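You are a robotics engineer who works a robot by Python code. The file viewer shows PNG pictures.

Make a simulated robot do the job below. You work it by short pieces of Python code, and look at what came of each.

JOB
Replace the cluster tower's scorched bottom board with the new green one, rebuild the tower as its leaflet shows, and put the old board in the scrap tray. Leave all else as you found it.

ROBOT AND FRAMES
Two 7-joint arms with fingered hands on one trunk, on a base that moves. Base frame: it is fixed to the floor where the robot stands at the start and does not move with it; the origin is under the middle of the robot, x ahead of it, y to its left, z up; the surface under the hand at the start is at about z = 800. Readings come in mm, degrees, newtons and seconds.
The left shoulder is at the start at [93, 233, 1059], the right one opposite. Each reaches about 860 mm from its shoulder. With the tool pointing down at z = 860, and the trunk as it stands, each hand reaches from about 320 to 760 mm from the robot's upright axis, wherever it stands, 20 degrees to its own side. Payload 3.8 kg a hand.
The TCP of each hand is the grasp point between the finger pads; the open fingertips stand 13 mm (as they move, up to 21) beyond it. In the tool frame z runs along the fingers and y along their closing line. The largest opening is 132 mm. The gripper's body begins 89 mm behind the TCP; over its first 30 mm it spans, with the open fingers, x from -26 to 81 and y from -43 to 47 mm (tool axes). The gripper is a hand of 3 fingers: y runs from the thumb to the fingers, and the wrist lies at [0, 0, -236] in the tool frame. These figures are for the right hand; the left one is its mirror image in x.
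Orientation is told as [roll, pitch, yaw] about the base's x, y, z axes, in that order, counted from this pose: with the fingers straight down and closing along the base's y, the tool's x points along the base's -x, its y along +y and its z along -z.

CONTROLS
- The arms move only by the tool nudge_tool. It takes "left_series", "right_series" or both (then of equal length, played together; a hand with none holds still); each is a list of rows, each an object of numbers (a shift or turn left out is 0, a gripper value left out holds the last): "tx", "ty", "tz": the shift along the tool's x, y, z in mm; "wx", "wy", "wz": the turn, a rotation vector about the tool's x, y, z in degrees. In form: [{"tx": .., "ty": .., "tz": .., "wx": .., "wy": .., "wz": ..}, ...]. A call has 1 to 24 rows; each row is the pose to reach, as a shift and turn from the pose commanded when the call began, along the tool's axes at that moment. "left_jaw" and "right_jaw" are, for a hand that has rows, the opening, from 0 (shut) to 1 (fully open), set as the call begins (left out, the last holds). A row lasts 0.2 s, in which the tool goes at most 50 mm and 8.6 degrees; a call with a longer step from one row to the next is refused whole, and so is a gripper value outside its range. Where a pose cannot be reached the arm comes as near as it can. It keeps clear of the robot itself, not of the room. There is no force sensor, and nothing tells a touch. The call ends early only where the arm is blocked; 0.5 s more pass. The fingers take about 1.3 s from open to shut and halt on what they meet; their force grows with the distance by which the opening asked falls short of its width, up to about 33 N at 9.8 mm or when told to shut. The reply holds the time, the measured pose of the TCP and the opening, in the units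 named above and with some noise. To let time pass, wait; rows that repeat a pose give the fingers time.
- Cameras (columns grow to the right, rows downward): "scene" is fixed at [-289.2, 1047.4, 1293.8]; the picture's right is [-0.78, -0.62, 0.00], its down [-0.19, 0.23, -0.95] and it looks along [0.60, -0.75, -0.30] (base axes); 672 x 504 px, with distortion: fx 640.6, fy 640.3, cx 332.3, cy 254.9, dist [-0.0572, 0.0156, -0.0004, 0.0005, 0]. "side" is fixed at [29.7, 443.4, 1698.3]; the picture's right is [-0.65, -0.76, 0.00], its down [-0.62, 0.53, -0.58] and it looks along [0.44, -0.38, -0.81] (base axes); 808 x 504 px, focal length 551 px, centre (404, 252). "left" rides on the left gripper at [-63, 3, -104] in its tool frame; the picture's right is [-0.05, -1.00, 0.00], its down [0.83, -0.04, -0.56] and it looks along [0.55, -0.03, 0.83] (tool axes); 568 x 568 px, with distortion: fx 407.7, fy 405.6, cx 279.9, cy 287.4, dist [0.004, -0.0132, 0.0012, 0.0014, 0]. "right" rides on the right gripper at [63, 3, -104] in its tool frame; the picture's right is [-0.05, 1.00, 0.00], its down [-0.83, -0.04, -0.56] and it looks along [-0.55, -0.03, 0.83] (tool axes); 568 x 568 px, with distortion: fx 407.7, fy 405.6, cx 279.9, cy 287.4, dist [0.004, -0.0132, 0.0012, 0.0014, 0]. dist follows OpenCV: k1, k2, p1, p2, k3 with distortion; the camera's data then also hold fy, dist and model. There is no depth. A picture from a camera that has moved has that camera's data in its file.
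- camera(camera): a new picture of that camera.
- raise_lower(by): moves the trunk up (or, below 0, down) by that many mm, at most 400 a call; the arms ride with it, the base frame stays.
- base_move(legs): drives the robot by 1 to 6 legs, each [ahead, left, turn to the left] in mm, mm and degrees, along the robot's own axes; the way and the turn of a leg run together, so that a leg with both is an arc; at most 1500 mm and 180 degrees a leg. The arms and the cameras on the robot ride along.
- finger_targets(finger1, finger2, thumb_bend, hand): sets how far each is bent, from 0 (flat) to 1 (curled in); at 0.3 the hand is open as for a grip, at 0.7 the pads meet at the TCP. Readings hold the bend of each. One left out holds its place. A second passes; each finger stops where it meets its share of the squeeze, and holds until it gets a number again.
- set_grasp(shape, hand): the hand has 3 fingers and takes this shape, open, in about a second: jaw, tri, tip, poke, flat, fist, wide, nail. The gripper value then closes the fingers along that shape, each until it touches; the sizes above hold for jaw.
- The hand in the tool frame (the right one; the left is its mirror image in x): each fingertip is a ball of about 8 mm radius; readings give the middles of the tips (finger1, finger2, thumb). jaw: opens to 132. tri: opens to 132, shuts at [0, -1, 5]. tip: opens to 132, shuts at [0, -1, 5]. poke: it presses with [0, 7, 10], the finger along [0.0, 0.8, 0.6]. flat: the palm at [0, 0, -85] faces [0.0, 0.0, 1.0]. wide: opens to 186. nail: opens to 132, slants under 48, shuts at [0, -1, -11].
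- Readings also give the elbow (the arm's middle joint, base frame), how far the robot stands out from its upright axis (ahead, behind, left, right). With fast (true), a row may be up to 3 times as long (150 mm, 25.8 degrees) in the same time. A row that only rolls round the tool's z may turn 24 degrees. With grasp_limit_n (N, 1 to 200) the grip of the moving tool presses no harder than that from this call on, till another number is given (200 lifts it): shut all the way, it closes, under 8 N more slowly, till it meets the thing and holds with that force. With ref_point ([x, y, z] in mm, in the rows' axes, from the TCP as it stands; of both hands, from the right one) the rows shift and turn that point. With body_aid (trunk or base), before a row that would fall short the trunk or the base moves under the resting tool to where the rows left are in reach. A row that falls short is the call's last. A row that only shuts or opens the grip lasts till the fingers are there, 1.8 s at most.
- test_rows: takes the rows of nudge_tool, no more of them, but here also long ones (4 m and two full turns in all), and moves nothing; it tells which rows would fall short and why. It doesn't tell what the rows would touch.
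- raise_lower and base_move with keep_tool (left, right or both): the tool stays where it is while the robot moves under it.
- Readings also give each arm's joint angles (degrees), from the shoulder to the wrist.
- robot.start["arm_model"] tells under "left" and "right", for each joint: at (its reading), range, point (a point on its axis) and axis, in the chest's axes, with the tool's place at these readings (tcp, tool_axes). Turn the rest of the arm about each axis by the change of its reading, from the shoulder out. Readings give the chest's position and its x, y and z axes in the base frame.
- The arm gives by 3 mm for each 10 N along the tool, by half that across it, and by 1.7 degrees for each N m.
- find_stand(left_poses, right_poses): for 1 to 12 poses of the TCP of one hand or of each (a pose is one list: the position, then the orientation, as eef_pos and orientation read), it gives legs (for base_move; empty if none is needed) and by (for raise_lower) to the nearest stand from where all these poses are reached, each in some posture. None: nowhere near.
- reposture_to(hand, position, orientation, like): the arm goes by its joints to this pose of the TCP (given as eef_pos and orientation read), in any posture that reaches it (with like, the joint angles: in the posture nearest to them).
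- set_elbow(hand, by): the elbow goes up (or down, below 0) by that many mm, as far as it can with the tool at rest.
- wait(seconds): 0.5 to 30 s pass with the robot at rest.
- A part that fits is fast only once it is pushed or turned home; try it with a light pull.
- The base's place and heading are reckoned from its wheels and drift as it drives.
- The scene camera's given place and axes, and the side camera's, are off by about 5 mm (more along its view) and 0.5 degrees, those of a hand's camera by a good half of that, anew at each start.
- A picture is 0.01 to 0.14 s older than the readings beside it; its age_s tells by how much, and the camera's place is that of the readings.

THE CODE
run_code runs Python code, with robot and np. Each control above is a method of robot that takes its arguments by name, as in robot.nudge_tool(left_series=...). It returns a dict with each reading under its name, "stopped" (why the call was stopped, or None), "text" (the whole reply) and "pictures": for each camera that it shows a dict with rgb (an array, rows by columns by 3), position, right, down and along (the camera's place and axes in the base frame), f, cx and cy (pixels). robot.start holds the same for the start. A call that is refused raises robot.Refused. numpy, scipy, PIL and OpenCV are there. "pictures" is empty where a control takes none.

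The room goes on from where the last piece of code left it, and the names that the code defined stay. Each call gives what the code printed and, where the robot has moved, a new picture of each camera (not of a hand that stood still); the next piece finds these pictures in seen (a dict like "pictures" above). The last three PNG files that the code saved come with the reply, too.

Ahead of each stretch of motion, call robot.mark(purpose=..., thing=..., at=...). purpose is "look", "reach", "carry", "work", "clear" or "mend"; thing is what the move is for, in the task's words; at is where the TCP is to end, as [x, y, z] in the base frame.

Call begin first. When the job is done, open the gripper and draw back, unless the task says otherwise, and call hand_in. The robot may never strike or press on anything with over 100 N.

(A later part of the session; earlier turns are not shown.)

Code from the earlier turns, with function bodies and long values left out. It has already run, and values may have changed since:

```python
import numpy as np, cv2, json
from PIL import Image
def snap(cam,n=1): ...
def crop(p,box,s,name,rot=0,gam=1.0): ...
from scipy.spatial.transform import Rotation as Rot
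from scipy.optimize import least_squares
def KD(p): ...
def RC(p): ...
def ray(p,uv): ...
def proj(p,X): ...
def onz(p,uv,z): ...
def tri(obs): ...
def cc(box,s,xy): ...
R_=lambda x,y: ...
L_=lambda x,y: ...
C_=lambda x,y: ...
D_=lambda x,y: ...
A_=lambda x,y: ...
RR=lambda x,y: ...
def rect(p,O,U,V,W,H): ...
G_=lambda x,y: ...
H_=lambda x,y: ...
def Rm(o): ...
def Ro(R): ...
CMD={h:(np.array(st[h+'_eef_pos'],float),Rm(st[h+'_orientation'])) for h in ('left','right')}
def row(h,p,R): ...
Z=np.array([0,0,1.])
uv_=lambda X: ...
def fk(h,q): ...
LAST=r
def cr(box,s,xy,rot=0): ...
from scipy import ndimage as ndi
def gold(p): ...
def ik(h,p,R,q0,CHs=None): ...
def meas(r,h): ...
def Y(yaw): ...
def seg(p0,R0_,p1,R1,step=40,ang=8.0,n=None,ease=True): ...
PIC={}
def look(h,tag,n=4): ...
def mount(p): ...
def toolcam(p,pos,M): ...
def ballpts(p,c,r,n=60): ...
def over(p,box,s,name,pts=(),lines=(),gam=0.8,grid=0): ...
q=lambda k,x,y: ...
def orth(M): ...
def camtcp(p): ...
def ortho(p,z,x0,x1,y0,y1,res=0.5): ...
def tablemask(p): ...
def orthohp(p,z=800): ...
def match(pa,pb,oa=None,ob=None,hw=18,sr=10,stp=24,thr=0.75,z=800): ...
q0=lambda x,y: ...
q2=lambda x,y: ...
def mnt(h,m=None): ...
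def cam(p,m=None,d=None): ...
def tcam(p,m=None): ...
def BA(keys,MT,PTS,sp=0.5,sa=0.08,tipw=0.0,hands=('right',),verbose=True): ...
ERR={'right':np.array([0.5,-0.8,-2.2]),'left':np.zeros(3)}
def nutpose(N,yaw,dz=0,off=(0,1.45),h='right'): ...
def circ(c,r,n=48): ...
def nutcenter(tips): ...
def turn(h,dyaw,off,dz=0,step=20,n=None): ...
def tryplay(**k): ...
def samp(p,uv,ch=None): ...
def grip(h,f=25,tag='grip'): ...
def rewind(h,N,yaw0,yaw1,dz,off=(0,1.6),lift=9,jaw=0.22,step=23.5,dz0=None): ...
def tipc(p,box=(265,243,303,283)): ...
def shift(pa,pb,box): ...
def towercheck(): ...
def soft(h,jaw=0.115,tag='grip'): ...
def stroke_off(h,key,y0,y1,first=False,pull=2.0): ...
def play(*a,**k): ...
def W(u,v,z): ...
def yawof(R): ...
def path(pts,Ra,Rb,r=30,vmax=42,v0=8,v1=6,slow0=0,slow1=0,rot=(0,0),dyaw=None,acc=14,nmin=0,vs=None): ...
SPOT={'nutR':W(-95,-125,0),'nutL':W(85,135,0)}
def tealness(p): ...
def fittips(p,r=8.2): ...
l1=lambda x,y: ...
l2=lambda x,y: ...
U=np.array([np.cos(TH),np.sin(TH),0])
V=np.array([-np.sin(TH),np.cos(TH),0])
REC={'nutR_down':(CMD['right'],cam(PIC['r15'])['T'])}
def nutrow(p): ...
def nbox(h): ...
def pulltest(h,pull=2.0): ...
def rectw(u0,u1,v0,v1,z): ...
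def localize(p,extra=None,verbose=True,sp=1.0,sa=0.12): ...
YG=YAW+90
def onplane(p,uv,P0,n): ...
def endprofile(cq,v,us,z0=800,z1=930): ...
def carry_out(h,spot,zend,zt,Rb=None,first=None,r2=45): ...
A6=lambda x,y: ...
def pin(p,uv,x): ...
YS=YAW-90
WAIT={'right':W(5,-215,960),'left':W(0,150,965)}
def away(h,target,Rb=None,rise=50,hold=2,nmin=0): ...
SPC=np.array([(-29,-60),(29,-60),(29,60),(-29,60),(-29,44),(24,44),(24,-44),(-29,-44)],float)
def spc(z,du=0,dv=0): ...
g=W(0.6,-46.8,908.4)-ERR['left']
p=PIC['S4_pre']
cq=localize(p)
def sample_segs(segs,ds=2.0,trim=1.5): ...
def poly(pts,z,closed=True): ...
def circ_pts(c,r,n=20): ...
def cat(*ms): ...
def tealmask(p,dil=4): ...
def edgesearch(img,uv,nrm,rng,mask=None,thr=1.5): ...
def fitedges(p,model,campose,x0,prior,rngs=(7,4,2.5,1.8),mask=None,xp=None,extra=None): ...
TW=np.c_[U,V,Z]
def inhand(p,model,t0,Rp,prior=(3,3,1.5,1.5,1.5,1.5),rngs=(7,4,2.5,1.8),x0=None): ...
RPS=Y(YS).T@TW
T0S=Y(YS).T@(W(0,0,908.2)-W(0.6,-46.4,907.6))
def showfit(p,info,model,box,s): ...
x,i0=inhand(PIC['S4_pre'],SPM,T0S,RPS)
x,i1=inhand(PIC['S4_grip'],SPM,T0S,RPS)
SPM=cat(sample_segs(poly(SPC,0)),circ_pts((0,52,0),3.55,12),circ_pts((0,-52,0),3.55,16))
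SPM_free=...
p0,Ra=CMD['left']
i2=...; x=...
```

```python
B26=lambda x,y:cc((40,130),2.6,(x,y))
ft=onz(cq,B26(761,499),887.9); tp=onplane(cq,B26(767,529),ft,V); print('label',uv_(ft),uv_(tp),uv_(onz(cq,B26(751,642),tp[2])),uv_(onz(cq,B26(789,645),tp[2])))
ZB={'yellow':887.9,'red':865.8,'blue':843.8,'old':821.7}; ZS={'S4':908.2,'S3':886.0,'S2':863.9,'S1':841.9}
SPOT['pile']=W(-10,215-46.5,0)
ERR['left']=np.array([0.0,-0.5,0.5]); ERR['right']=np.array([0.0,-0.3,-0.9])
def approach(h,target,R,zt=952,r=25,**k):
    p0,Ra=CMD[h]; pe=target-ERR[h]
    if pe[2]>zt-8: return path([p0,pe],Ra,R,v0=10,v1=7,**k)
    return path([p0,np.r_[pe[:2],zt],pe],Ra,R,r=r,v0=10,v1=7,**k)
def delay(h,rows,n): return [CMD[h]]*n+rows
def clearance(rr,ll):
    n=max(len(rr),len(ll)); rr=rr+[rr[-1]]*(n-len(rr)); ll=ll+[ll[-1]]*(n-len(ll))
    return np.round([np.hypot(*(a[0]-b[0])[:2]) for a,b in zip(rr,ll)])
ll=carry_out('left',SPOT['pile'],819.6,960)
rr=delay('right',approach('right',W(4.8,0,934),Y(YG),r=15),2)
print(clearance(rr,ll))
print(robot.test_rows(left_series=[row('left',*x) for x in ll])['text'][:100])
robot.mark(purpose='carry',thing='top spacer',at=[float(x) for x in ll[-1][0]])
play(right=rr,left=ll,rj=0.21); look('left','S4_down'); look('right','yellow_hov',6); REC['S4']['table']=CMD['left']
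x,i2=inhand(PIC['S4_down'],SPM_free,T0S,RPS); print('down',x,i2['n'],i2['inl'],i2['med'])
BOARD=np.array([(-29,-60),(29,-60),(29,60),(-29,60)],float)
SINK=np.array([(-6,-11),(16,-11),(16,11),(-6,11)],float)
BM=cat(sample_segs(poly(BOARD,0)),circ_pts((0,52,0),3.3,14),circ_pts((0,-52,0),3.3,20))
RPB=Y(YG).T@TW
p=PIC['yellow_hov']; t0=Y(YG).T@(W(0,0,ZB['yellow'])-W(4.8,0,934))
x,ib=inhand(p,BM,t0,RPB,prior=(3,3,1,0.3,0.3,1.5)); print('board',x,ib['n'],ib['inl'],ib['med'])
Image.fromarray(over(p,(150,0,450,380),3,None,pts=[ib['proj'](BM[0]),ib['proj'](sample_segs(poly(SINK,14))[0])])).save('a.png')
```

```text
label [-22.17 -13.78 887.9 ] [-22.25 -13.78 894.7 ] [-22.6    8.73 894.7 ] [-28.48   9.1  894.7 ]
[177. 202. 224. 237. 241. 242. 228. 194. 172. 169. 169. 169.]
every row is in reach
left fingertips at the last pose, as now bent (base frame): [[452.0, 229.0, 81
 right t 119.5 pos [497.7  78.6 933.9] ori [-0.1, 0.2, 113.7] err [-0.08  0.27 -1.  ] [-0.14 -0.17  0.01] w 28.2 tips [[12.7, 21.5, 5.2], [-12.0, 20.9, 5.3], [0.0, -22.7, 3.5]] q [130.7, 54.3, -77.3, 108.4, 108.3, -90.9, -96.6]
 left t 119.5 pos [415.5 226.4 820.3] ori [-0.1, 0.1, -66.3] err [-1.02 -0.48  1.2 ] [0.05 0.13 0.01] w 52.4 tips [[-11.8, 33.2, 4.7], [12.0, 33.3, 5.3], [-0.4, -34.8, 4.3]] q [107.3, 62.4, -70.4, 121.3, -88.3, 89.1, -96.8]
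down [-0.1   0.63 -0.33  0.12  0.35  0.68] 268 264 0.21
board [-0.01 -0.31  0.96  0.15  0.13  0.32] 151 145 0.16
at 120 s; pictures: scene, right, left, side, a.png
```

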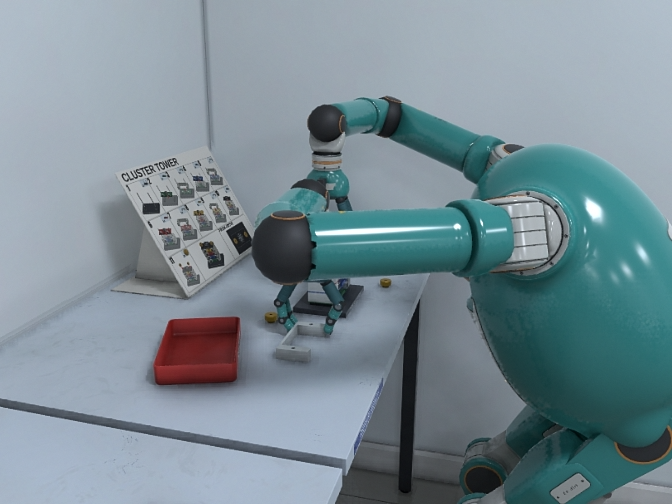

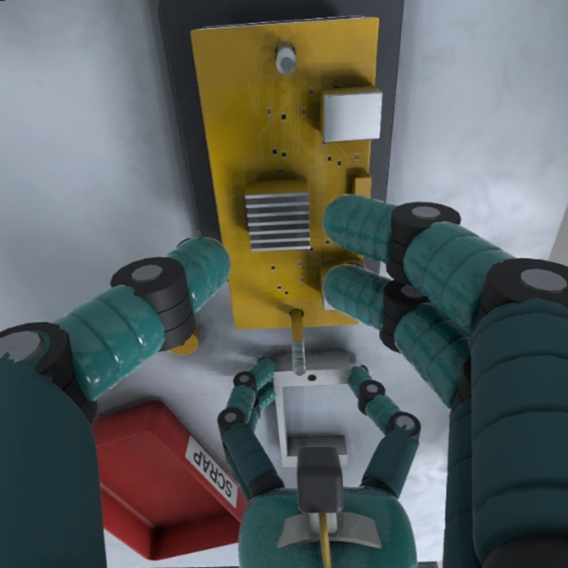

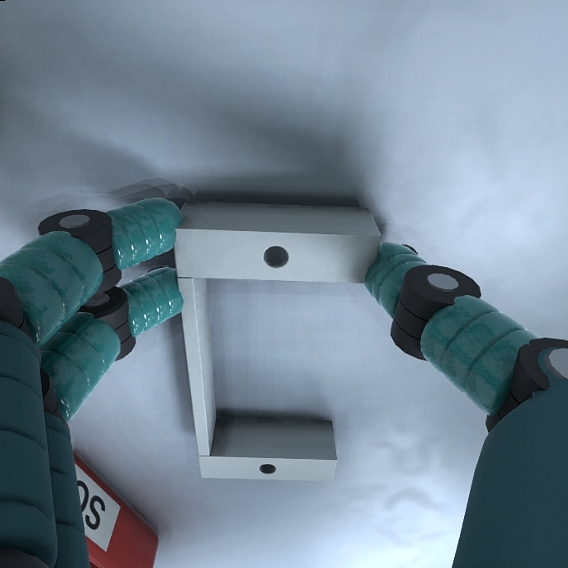

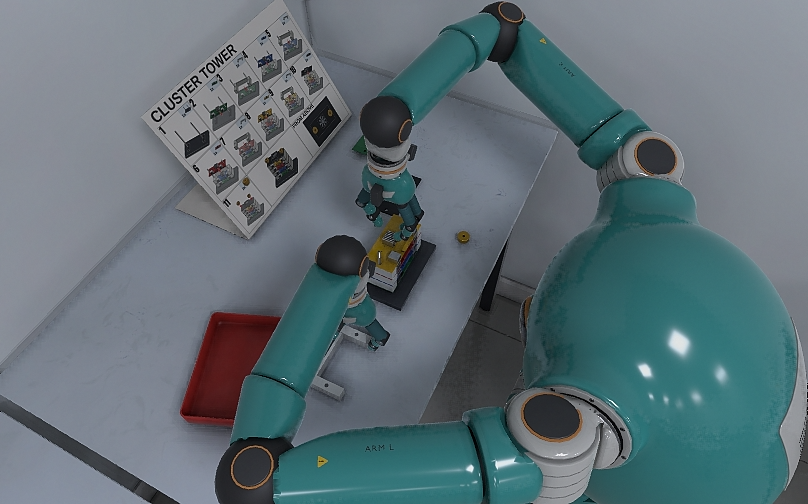

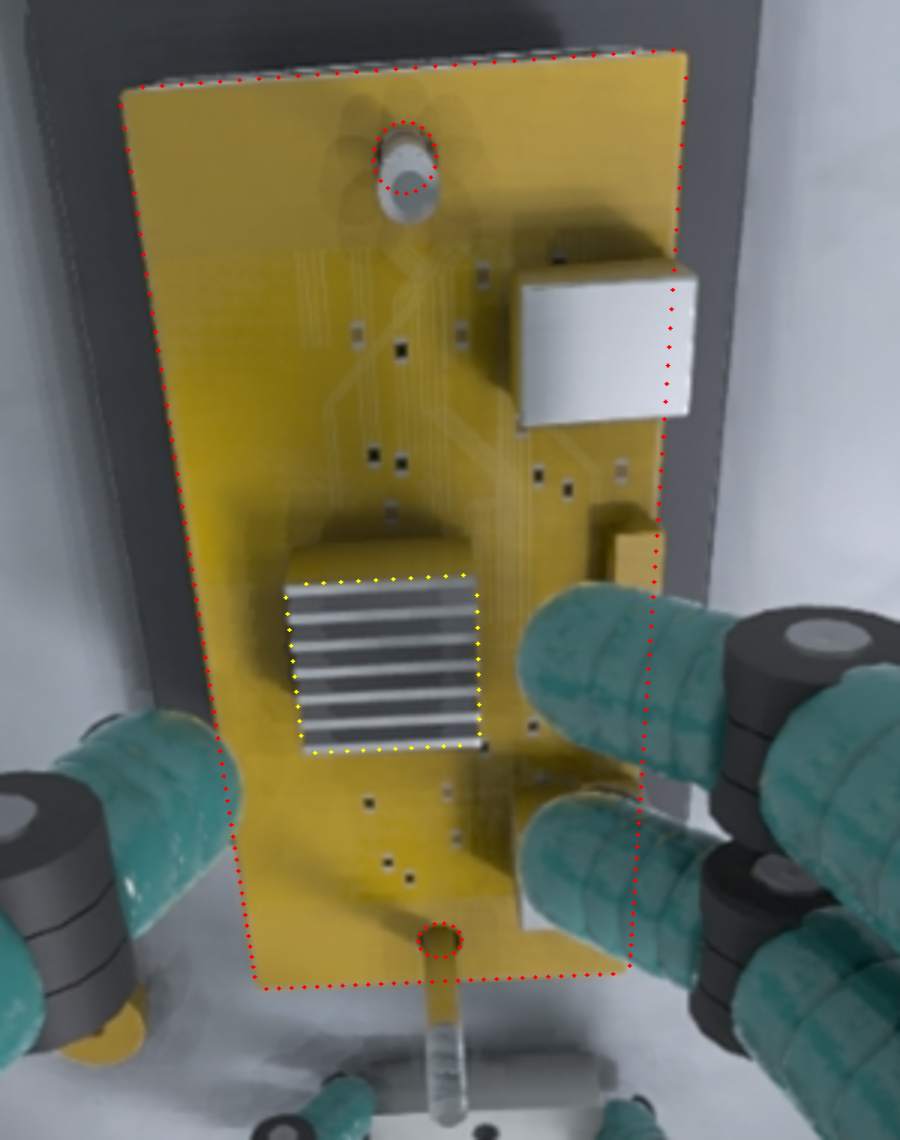

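```python
DES={'board':(np.array([0.0,0,0])+RPB@np.array([-4.9,0,-16.8]),RPB),'spacer':(RPS@np.array([-0.5,46.9,0.0]),RPS),'lid':(RPB@np.array([0.4,0,-13.9]),RPB)}
def graspcmd(h,T,des,useyaw=True):
    p0,Ra=CMD[h]; t,R=T; td,Rd=des
    w=Rot.from_matrix(R@Rd.T).as_rotvec(); Rn=Ra@Rot.from_rotvec([0,0,w[2] if useyaw else 0]).as_matrix()
    return p0+Ra@t-Rn@td,Rn
g,Rg=graspcmd('right',ib['T'],DES['board'],False); print(uv_(g))
rr=path([CMD['right'][0],g],CMD['right'][1],Rg,v0=8,v1=3,nmin=5)
WAIT['left']=W(-5,185,955)
ll=away('left',WAIT['left'],rise=70)
robot.mark(purpose='reach',thing='yellow board',at=[float(x) for x in g])
play(right=rr,left=ll,lj=0.53); look('right','yellow_pre'); look('left','l14')
T0B=DES['board'][0]
x,ib0=inhand(PIC['yellow_pre'],BM,T0B,RPB,prior=(3,3,1,0.3,0.3,1.5)); print('pre',x,ib0['n'],ib0['inl'],ib0['med'])
grip('right',15); look('right','yellow_grip'); REC['yellow']={'tower':CMD['right']}
x,ib=inhand(PIC['yellow_grip'],BM,T0B,RPB); print('grip',x,ib['n'],ib['inl'],ib['med'])
Image.fromarray(np.hstack([showfit(PIC[k],i_,BM,(130,0,450,420),2.3) for k,i_ in (('yellow_pre',ib0),('yellow_grip',ib))])).save('a.png')
```

```text
[  5.01  -0.04 906.56]
 right t 121.6 pos [499.1  77.6 906.1] ori [-0.1, 0.2, 113.7] err [ 1.12 -0.48 -0.46] [-0.14 -0.17  0.01] w 28.2 tips [[12.7, 21.5, 5.2], [-12.0, 20.9, 5.3], [0.0, -22.7, 3.5]] q [128.6, 54.1, -79.7, 110.1, 105.6, -87.7, -96.0]
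 left t 121.6 pos [413.2 243.3 954.9] ori [-0.1, 0.0, -66.4] err [-1.27 -0.2  -0.1 ] [-0.04  0.09 -0.09] w 69.0 tips [[-12.5, 43.8, 5.3], [12.1, 43.7, 5.3], [-0.3, -44.5, 3.9]] q [120.6, 67.0, -62.9, 115.9, -71.4, 100.3, -100.9]
pre [ 0.21  0.27 -0.06  0.39  0.11  0.33] 162 139 0.15
grip right t 122.8 pos [498.9  77.4 906. ] ori [-0.1, 0.2, 113.7] err [ 0.92 -0.68 -0.56] [-0.14 -0.17  0.01] w 19.8 tips [[12.2, 16.7, 5.1], [-11.8, 15.7, 4.4], [0.6, -17.9, 3.8]] q [128.6, 54.1, -79.7, 110.1, 105.7, -87.7, -96.0]
grip [ 1.11  0.34  0.65  0.35 -0.15  0.3 ] 158 132 0.18
at 123 s; pictures: scene, right, left, side, a.png
```

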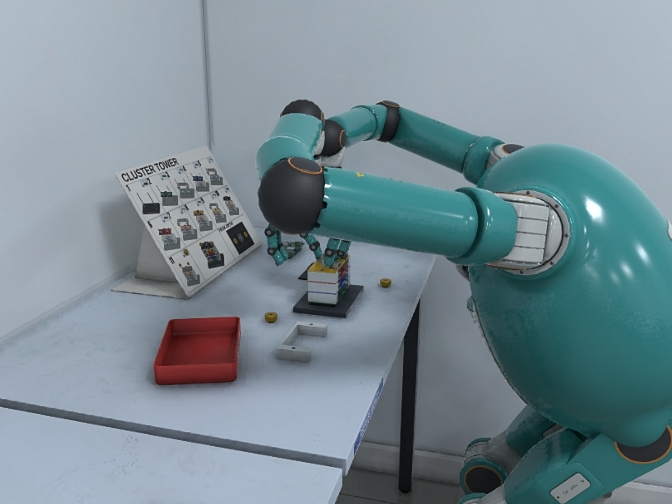

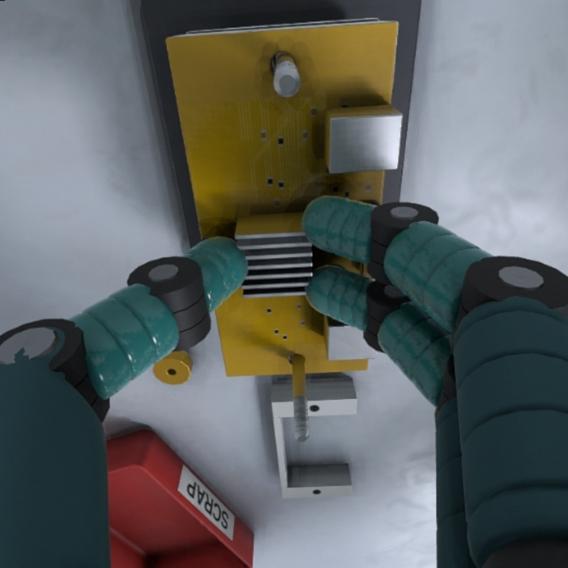

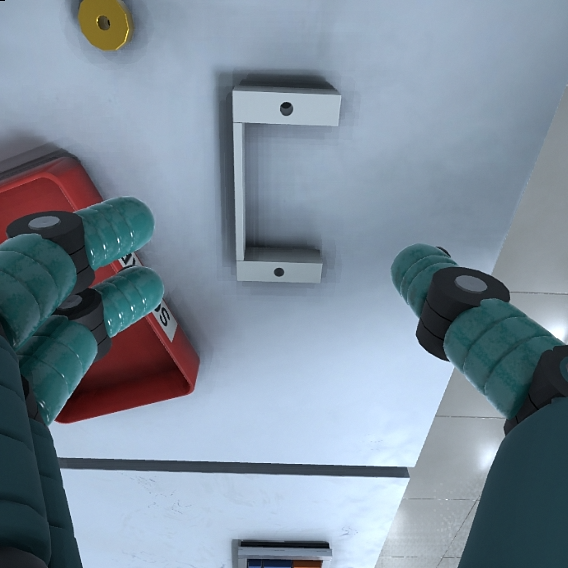

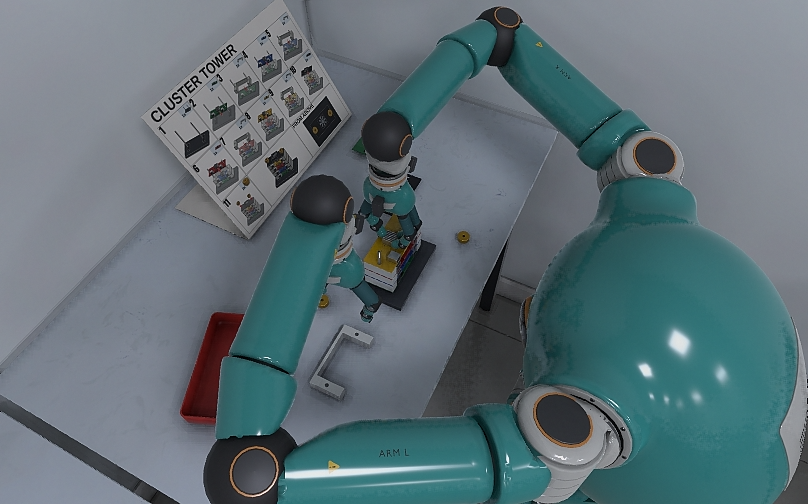

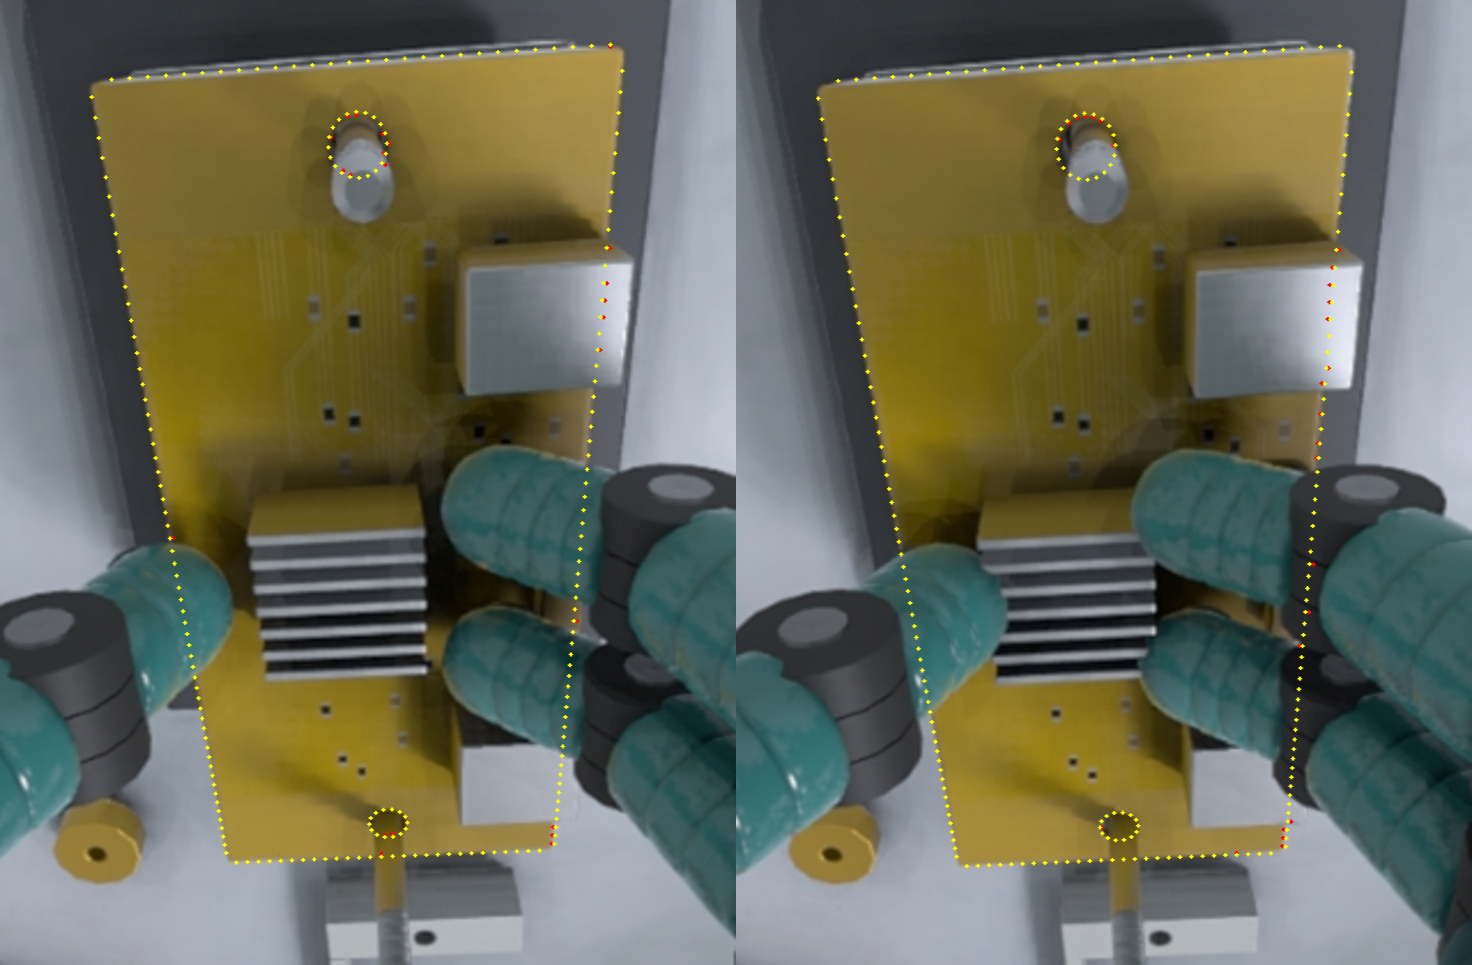

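```python
DES['board']=(RPB@np.array([-4.1,0,-16.8]),RPB); T0B=DES['board'][0]
BM=cat(sample_segs([((-29,-60,0),(29,-60,0)),((29,-60,0),(29,60,0)),((29,60,0),(-29,60,0)),((-29,60,0),(-29,50,0)),((-29,-44,0),(-29,-60,0)),((-29,-24,0),(-29,-14,0))]),circ_pts((0,52,0),3.2,14),circ_pts((0,-52,0),3.2,20),sample_segs(poly(SINK,14)))
robot.mark(purpose='carry',thing='yellow board',at=[float(x) for x in SPOT['yellow']+Z*818])
p0,Ra=CMD['right']; play(right=path([p0,p0+Z*48],Ra,Ra,v0=4,v1=6,vmax=12,acc=5)); look('right','yellow_up',6); REC['yellow']['hover']=CMD['right']
for k in ('yellow_grip','yellow_up'):
    x,ib=inhand(PIC[k],BM,T0B,RPB); print(k,x,ib['n'],ib['inl'],ib['med'])
Image.fromarray(showfit(PIC['yellow_up'],ib,BM,(130,0,450,420),2.3)).save('a.png')
s=snap('scene',6); s2=snap('side',6)
Image.fromarray(np.hstack([over(s,(285,210,375,320),7,None),over(s2,(350,180,440,290),7,None)])).save('b.png'); towercheck()
```

```text
right t 124.2 pos [497.7  76.8 954.4] ori [-0.1, 0.2, 113.7] err [-0.28 -1.28 -0.16] [-0.14 -0.17  0.01] w 19.3 tips [[12.2, 16.7, 5.1], [-11.8, 15.7, 4.4], [0.6, -17.9, 3.8]] q [132.3, 54.6, -76.1, 107.2, 110.3, -92.8, -97.2]
yellow_grip [ 0.2   0.34  1.09 -0.05 -0.2   0.27] 169 148 0.19
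yellow_up [ 0.42 -0.06 -0.04  0.39 -0.9  -0.22] 144 128 0.13
[('side FL', array([3.64, 3.56], dtype=float32), 0.6), ('side NL', array([ 0.17, -0.2 ], dtype=float32), 0.99), ('side NR', array([-0.06, -0.2 ], dtype=float32), 0.99), ('scene FL', array([ 0.11, -0.08], dtype=float32), 0.99), ('scene NL', array([ 0.04, -0.07], dtype=float32), 1.0), ('scene NR', array([-0.17, -0.03], dtype=float32), 0.99)]
at 124 s; pictures: scene, right, side, a.png, b.png
```

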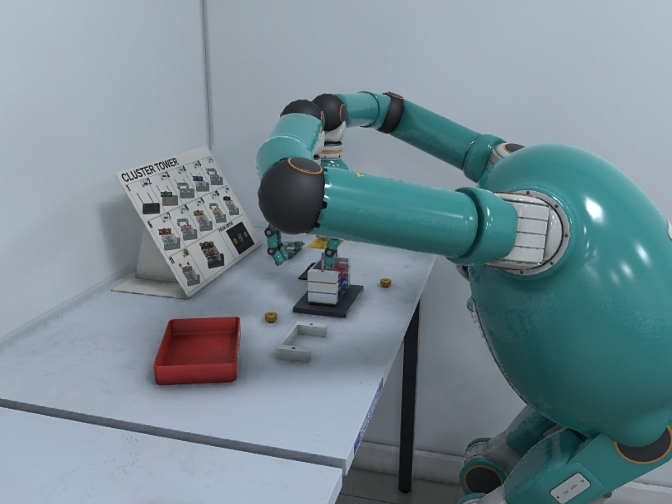

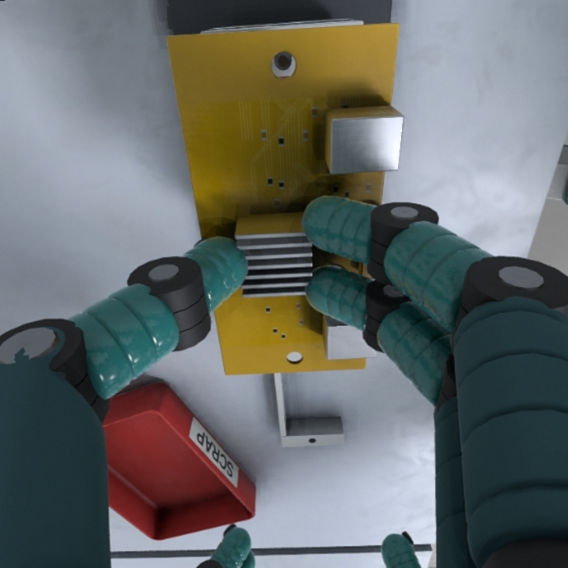

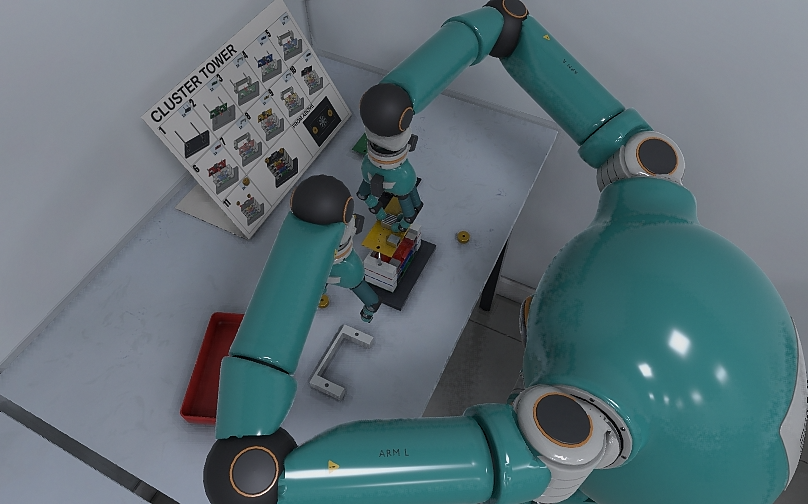

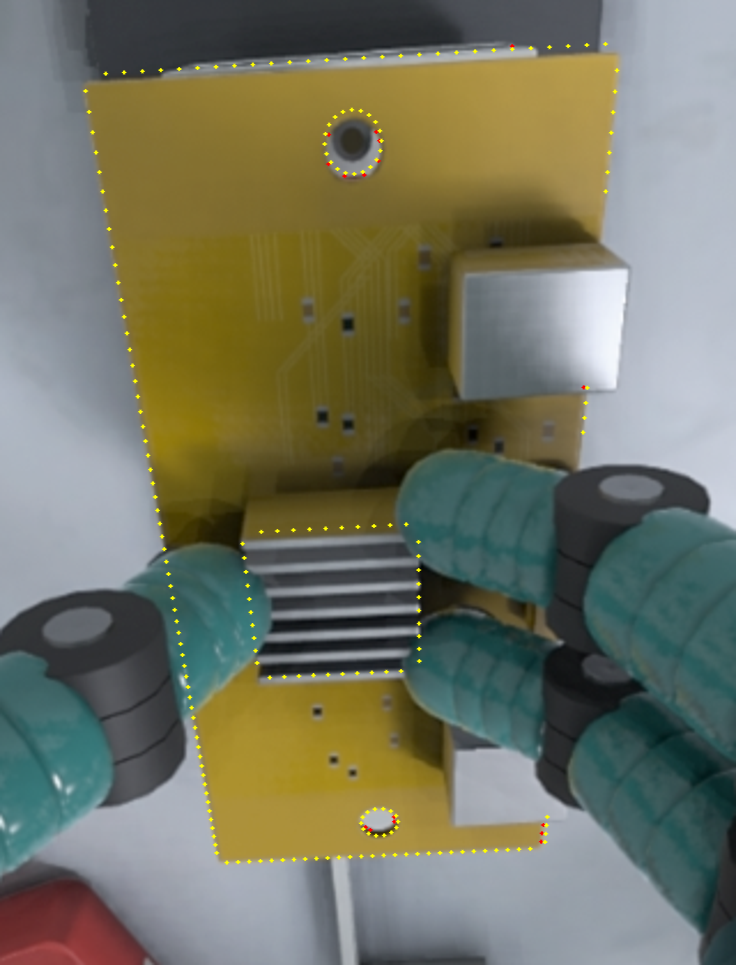

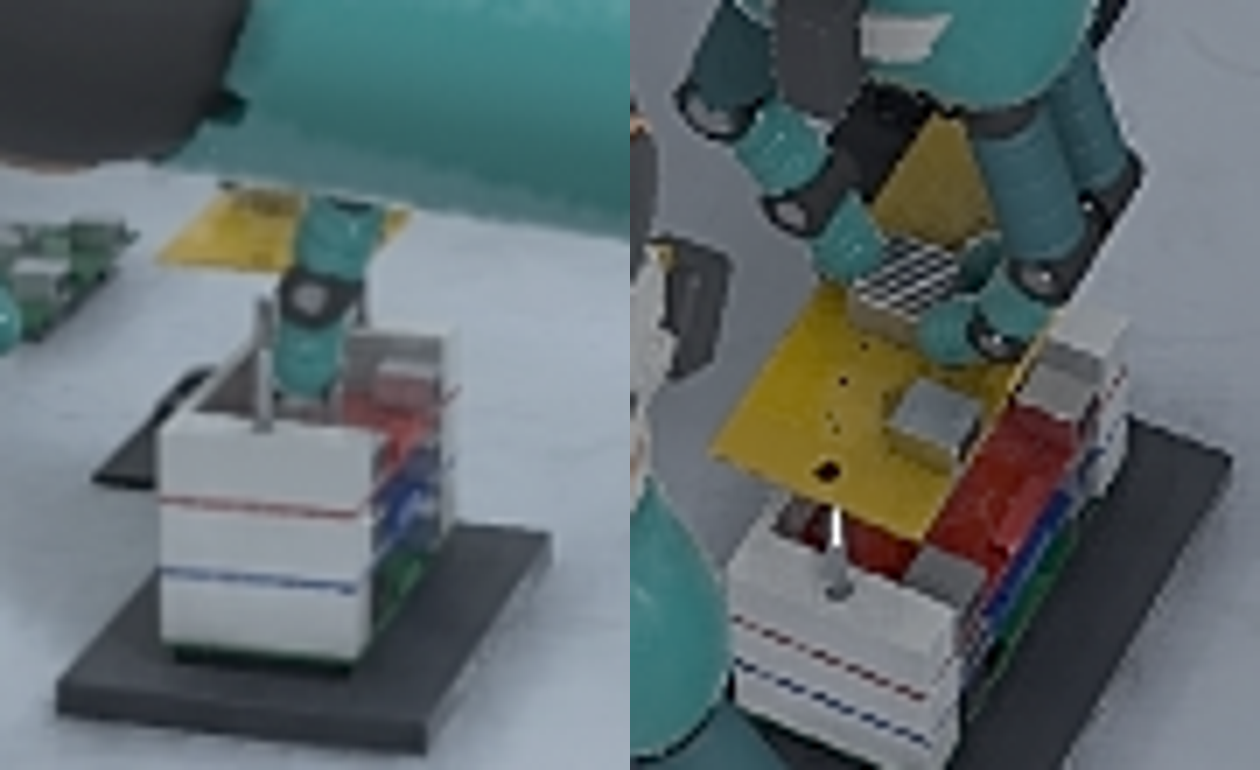

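```python
def chroma(p):
    a=p['rgb'].astype(np.float32); q_=dict(p); c_=(a+8)/(a.sum(2,keepdims=True)+24)
    q_['rgb']=np.clip(128+(c_-1/3)*330,0,255); q_['mask']=tealmask(p); return q_
def fitedges(p,model,campose,x0,prior,rngs=(7,4,2.5,1.8),mask=None,xp=None,extra=None):
    img=(255*(p['rgb']/255.)**0.7).astype(np.float32); mask=(p['mask'] if 'mask' in p else tealmask(p)) if mask is None else mask
    P_,T_=model; x=np.array(x0,float); xp=x.copy() if xp is None else xp
    for rng in rngs:
        f_=campose(x); uv=f_(P_); tg=f_(P_+0.2*T_)-uv; tg/=np.linalg.norm(tg,axis=1)[:,None]; nr=np.c_[tg[:,1],-tg[:,0]]
        off,ok=edgesearch(img,uv,nr,rng,mask); tgt=(uv+off[:,None]*nr)[ok]; n_=nr[ok]; Pk=P_[ok]
        def res(x): 
            e=[((campose(x)(Pk)-tgt)*n_).sum(1)/0.5,(x-xp)/prior]
            if extra: e.append(extra(x))
            return np.concatenate(e)
        s=least_squares(res,x,loss='cauchy',f_scale=max(1.0,rng/2.5)); x=s.x
    r_=s.fun[:len(Pk)]*0.5
    return x,dict(n=int(ok.sum()),inl=int((abs(r_)<0.8).sum()),med=float(np.median(abs(r_)).round(2)),pts=tgt,res=r_,sd=np.sqrt(np.diag(np.linalg.inv(s.jac.T@s.jac))))
BM=cat(sample_segs([((-29,-60,0),(29,-60,0)),((29,-60,0),(29,60,0)),((29,60,0),(-29,60,0)),((-29,60,0),(-29,52,0)),((-29,-44,0),(-29,-60,0)),((-29,-24,0),(-29,-14,0))]),circ_pts((0,-52,0),3.2,20),sample_segs([((-6,-11,14),(16,-11,14)),((-6,11,14),(16,11,14))]))
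for k in ('yellow_pre','yellow_grip','yellow_up'):
    x,ib=inhand(chroma(PIC[k]),BM,T0B,RPB); print(k,x,ib['n'],ib['inl'],ib['med'],ib['sd'])
Image.fromarray(showfit(PIC['yellow_up'],ib,BM,(130,0,450,420),2.3)).save('a.png')
Image.fromarray(np.hstack([over(PIC['l12'],(360,498,450,568),8,None)[::-1,::-1],over(PIC['r1'],(305,345,420,438),560/93,None)[:560]])).save('b.png')
```

```text
yellow_pre [-0.62  0.71  0.17 -0.36  0.06  0.39] 139 123 0.21 [0.05 0.02 0.07 0.09 0.29 0.04]
yellow_grip [0.49 0.89 0.68 0.1  1.28 0.5 ] 135 116 0.29 [0.05 0.02 0.09 0.09 0.31 0.04]
yellow_up [ 0.37  0.84 -0.4  -0.24 -0.97 -0.2 ] 147 136 0.14 [0.03 0.02 0.07 0.07 0.19 0.03]
at 124 s; pictures: a.png, b.png
```

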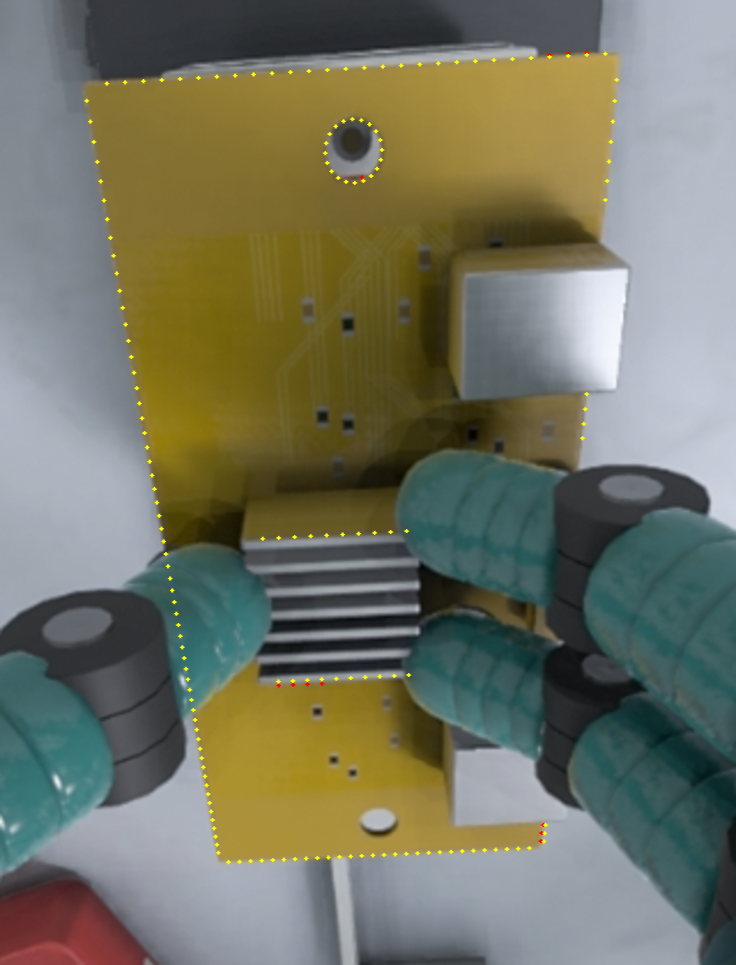

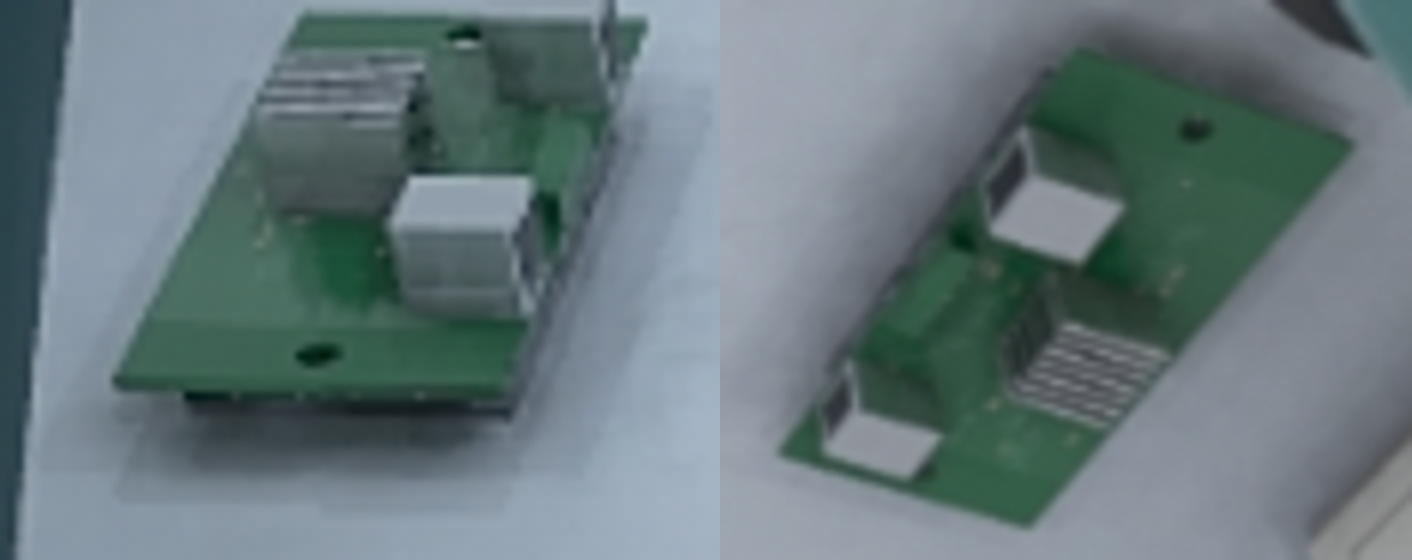

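```python
SPOT['yellow']=W(-10+4,-200,0); SPOT['red']=W(170+4,-140,0); SPOT['blue']=W(150+4,5,0)
def carry_cmd(h,spot,zcmd,zt,Rb=None,r1=10,r2=45,lift=None):
    p0,Ra=CMD[h]; Rb=Ra if Rb is None else Rb; pe=np.r_[spot[:2],zcmd]
    return path([p0,np.r_[p0[:2],zt],np.r_[pe[:2],zt],pe],Ra,Rb,r=(r1,r2),v0=(4 if lift else 8),v1=3,slow1=3,
                vs=(lambda X:np.where(X[:,2]<lift,13,99)+np.where(np.linalg.norm(X[:,:2]-p0[:2],axis=1)>3,99,0)) if lift else None)
rr=carry_cmd('right',SPOT['yellow'],819.9,961,r1=6)
ERR['left']=np.array([0.3,-0.9,0.4])
ll=delay('left',approach('left',W(0.5,-46.8,ZS['S3']+26),Y(YS),r=25),2)
print(clearance(rr,ll))
print(robot.test_rows(right_series=[row('right',*x) for x in rr])['text'][:60])
play(right=rr,left=ll); look('right','yellow_down'); look('left','S3_hov',6); REC['yellow']['table']=CMD['right']
print('elbow',uv_(LAST['right_elbow']))
x,ib=inhand(chroma(PIC['yellow_down']),BM,T0B,RPB); print('down',x,ib['n'],ib['inl'],ib['med'])
x,isp=inhand(PIC['S3_hov'],SPM,RPS@np.array([-0.5,46.8,-26]),RPS,prior=(3,3,1,0.3,0.3,1.5)); print('S3',x,isp['n'],isp['inl'],isp['med'])
Image.fromarray(showfit(PIC['S3_hov'],isp,SPM,(130,120,430,480),2.3)).save('a.png')
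```

```text
[194. 219. 240. 253. 255. 254. 231. 193. 161. 154. 154. 154.]
every row is in reach
right fingertips at the last pose, as 
 right t 127.0 pos [ 568.7 -108.9  819.4] ori [0.0, 0.2, 113.7] err [ 0.46  0.56 -0.5 ] [-0.18 -0.08  0.01] w 19.3 tips [[12.2, 16.7, 5.1], [-11.8, 15.7, 4.4], [0.6, -17.9, 3.8]] q [110.9, 86.5, -82.5, 124.6, 95.4, -78.9, -117.1]
 left t 127.0 pos [510.8  33.2 913.6] ori [-0.1, 0.0, -66.4] err [-1.54 -1.14  2.  ] [-0.04  0.09 -0.09] w 69.0 tips [[-12.5, 43.8, 5.3], [12.1, 43.7, 5.3], [-0.3, -44.5, 3.9]] q [127.9, 26.9, -71.3, 88.0, -80.0, 95.3, -90.2]
elbow [-164.07 -447.16 1111.1 ]
down [ 0.41  0.92 -0.07  0.36 -0.11 -0.32] 147 131 0.11
S3 [ 0.43  0.08 -2.05  0.01  0.08  0.31] 248 240 0.23
at 127 s; pictures: scene, right, left, side, a.png
```

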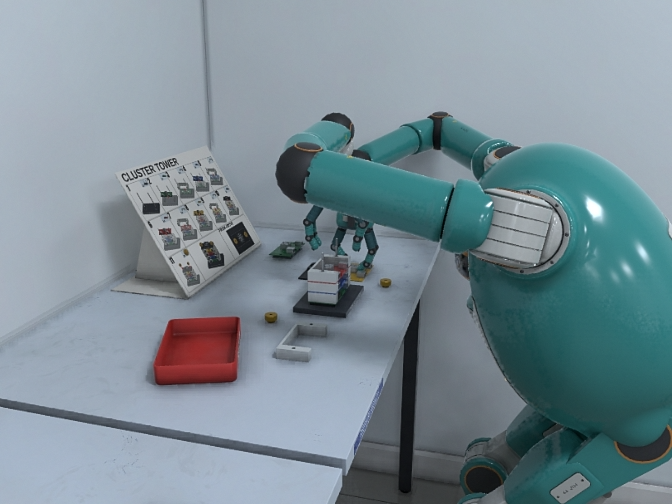

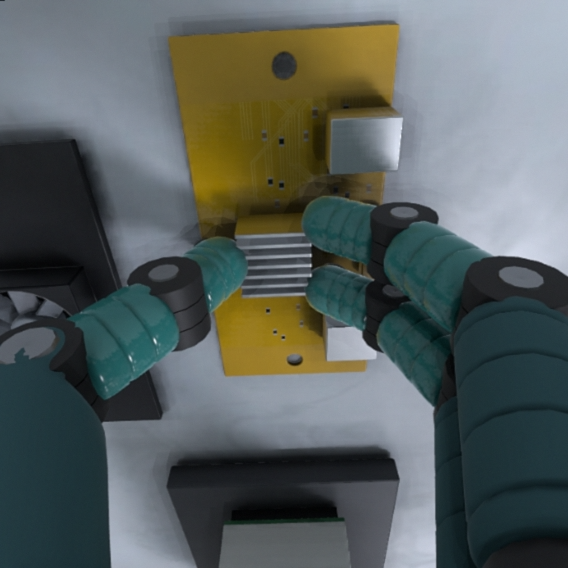

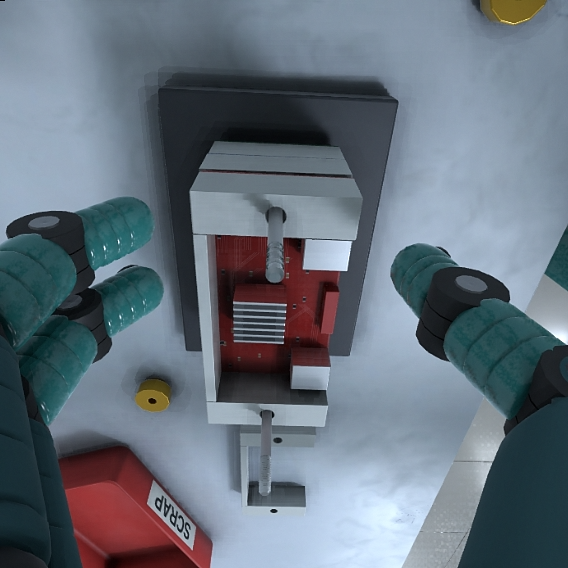

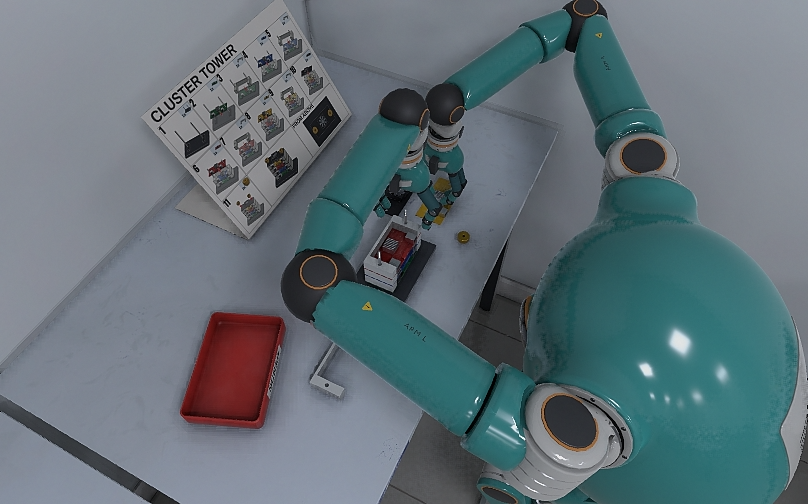

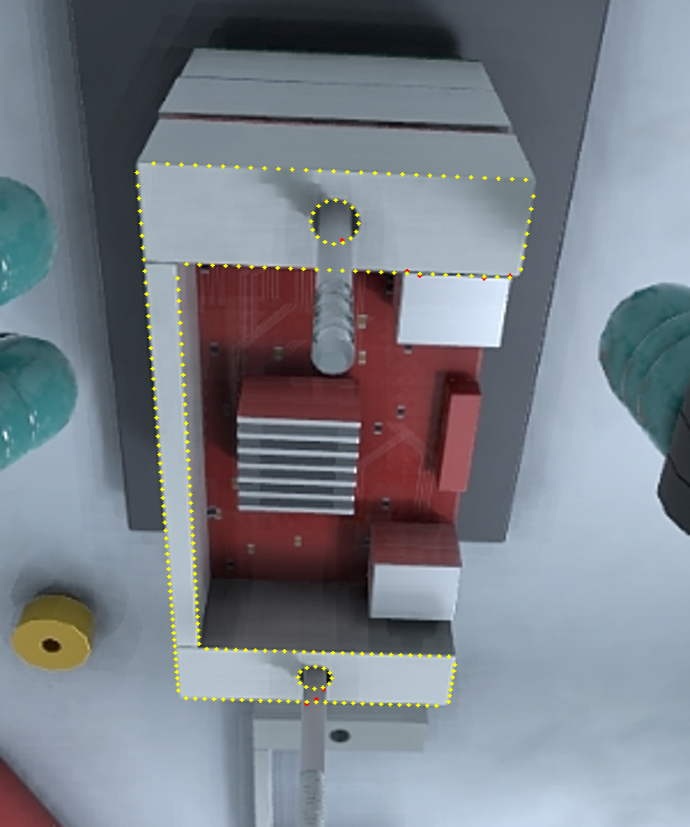

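```python
T0S=DES['spacer'][0]
def fitS(tag,dz=0,free=False,flat=False,verbose=True):
    x,i_=inhand(PIC[tag],SPM_free if free else SPM,T0S+RPS@np.array([0,0,-dz]),RPS,prior=(3,3,2,0.3,0.3,1.5) if flat else (3,3,1.5,1.5,1.5,1.5))
    if verbose: print(tag,x,i_['n'],i_['inl'],i_['med'])
    i_['x']=x; return i_
def fitB(tag,dz=0,flat=False,verbose=True):
    x,i_=inhand(chroma(PIC[tag]),BM,T0B+RPB@np.array([0,0,-dz]),RPB,prior=(3,3,2,0.3,0.3,1.5) if flat else (3,3,1.5,1.5,1.5,1.5))
    if verbose: print(tag,x,i_['n'],i_['inl'],i_['med'])
    i_['x']=x; return i_
FL=lambda p:[float(x) for x in p]
def take_spacer(n,isp,nxt,level,release=True):
    g,Rg=graspcmd('left',isp['T'],DES['spacer'],False)
    ll=path([CMD['left'][0],g],CMD['left'][1],Rg,v0=8,v1=3,nmin=5)
    rr=away('right',WAIT['right'],rise=70) if np.linalg.norm((CMD['right'][0]-WAIT['right'])[:2])<90 else away('right',[np.r_[CMD['right'][0][:2],0]*0.5+WAIT['right']*[.5,.5,1],WAIT['right']],rise=70)
    print('gap',clearance(rr,ll).min())
    robot.mark(purpose='reach',thing='spacer',at=FL(g))
    play(right=rr,left=ll,rj=0.21,quiet=True); look('left',n+'_pre',2); i0=fitS(n+'_pre',flat=True)
    assert abs(i0['x'][1])<1.8 and abs(i0['x'][2])<1.8 and i0['inl']>180
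    grip('left',22); REC[n]={'tower':CMD['left']}; look('left',n+'_grip',2); fitS(n+'_grip')
    zc=CMD['left'][0][2]-(ZS[n]-20.2)+800+20.2*level-0.6
    ll=carry_cmd('left',REC['S4']['table'][0],zc,964,r1=10,lift=952)
    k=next(i for i,x in enumerate(ll) if uv_(x[0])[1]>-30)
    rr=delay('right',approach('right',W(4.2,0,max(ZB[nxt]+17+28,872)),Y(YG),r=20),k)
    print('gap',clearance(rr,ll))
    robot.mark(purpose='carry',thing='spacer',at=FL(ll[-1][0]))
    play(right=rr,left=ll); look('left',n+'_down',2); look('right',nxt+'_hov',4); REC[n]['table']=CMD['left']
    fitS(n+'_down')
    return fitB(nxt+'_hov',dz=max(ZB[nxt]+17+28,872)-ZB[nxt]-17-1,flat=True)
ib=take_spacer('S3',isp,'red',1)
Image.fromarray(showfit(PIC['red_hov'],ib,BM,(130,0,450,400),2.0)).save('a.png')
```

```text
gap 154.0
S3_pre [ 0.03  0.02  0.57  0.11 -0.08  0.32] 247 240 0.29
grip left t 130.4 pos [511.1  33.2 885.6] ori [0.0, 0.0, -66.4] err [-1.64 -1.3   2.05] [ 0.    0.   -0.09] w 52.8 tips [[-12.1, 35.0, 5.4], [11.9, 34.9, 4.7], [0.3, -34.1, 3.0]] q [125.7, 26.6, -72.8, 89.3, -82.3, 93.3, -89.6]
S3_grip [0.69 0.62 0.29 0.54 0.82 0.61] 228 214 0.23
gap [169. 169. 169. 169. 169. 176. 201. 212. 213. 213. 208. 177. 169. 169. 169. 169.]
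 right t 133.9 pos [496.5  78.  911.9] ori [-0.1, 0.2, 113.7] err [-0.73 -0.09  0.2 ] [-0.14 -0.17  0.01] w 27.8 tips [[11.4, 20.5, 5.0], [-11.8, 21.0, 4.9], [0.3, -22.2, 4.2]] q [128.8, 53.8, -78.7, 109.9, 106.0, -88.6, -95.6]
 left t 133.9 pos [416.1 228.2 839.4] ori [0.0, 0.0, -66.5] err [-0.42  1.32  2.05] [ 0.    0.   -0.19] w 52.6 tips [[-12.3, 33.2, 4.9], [12.2, 33.9, 4.9], [0.7, -34.9, 3.0]] q [108.6, 62.8, -68.7, 121.2, -86.2, 90.8, -97.0]
S3_down [0.2  0.14 1.22 0.29 0.2  0.38] 230 224 0.27
red_hov [ 0.98 -1.16 -1.49  0.27 -0.04 -0.05] 146 115 0.18
at 134 s; pictures: scene, right, left, side, a.png
```

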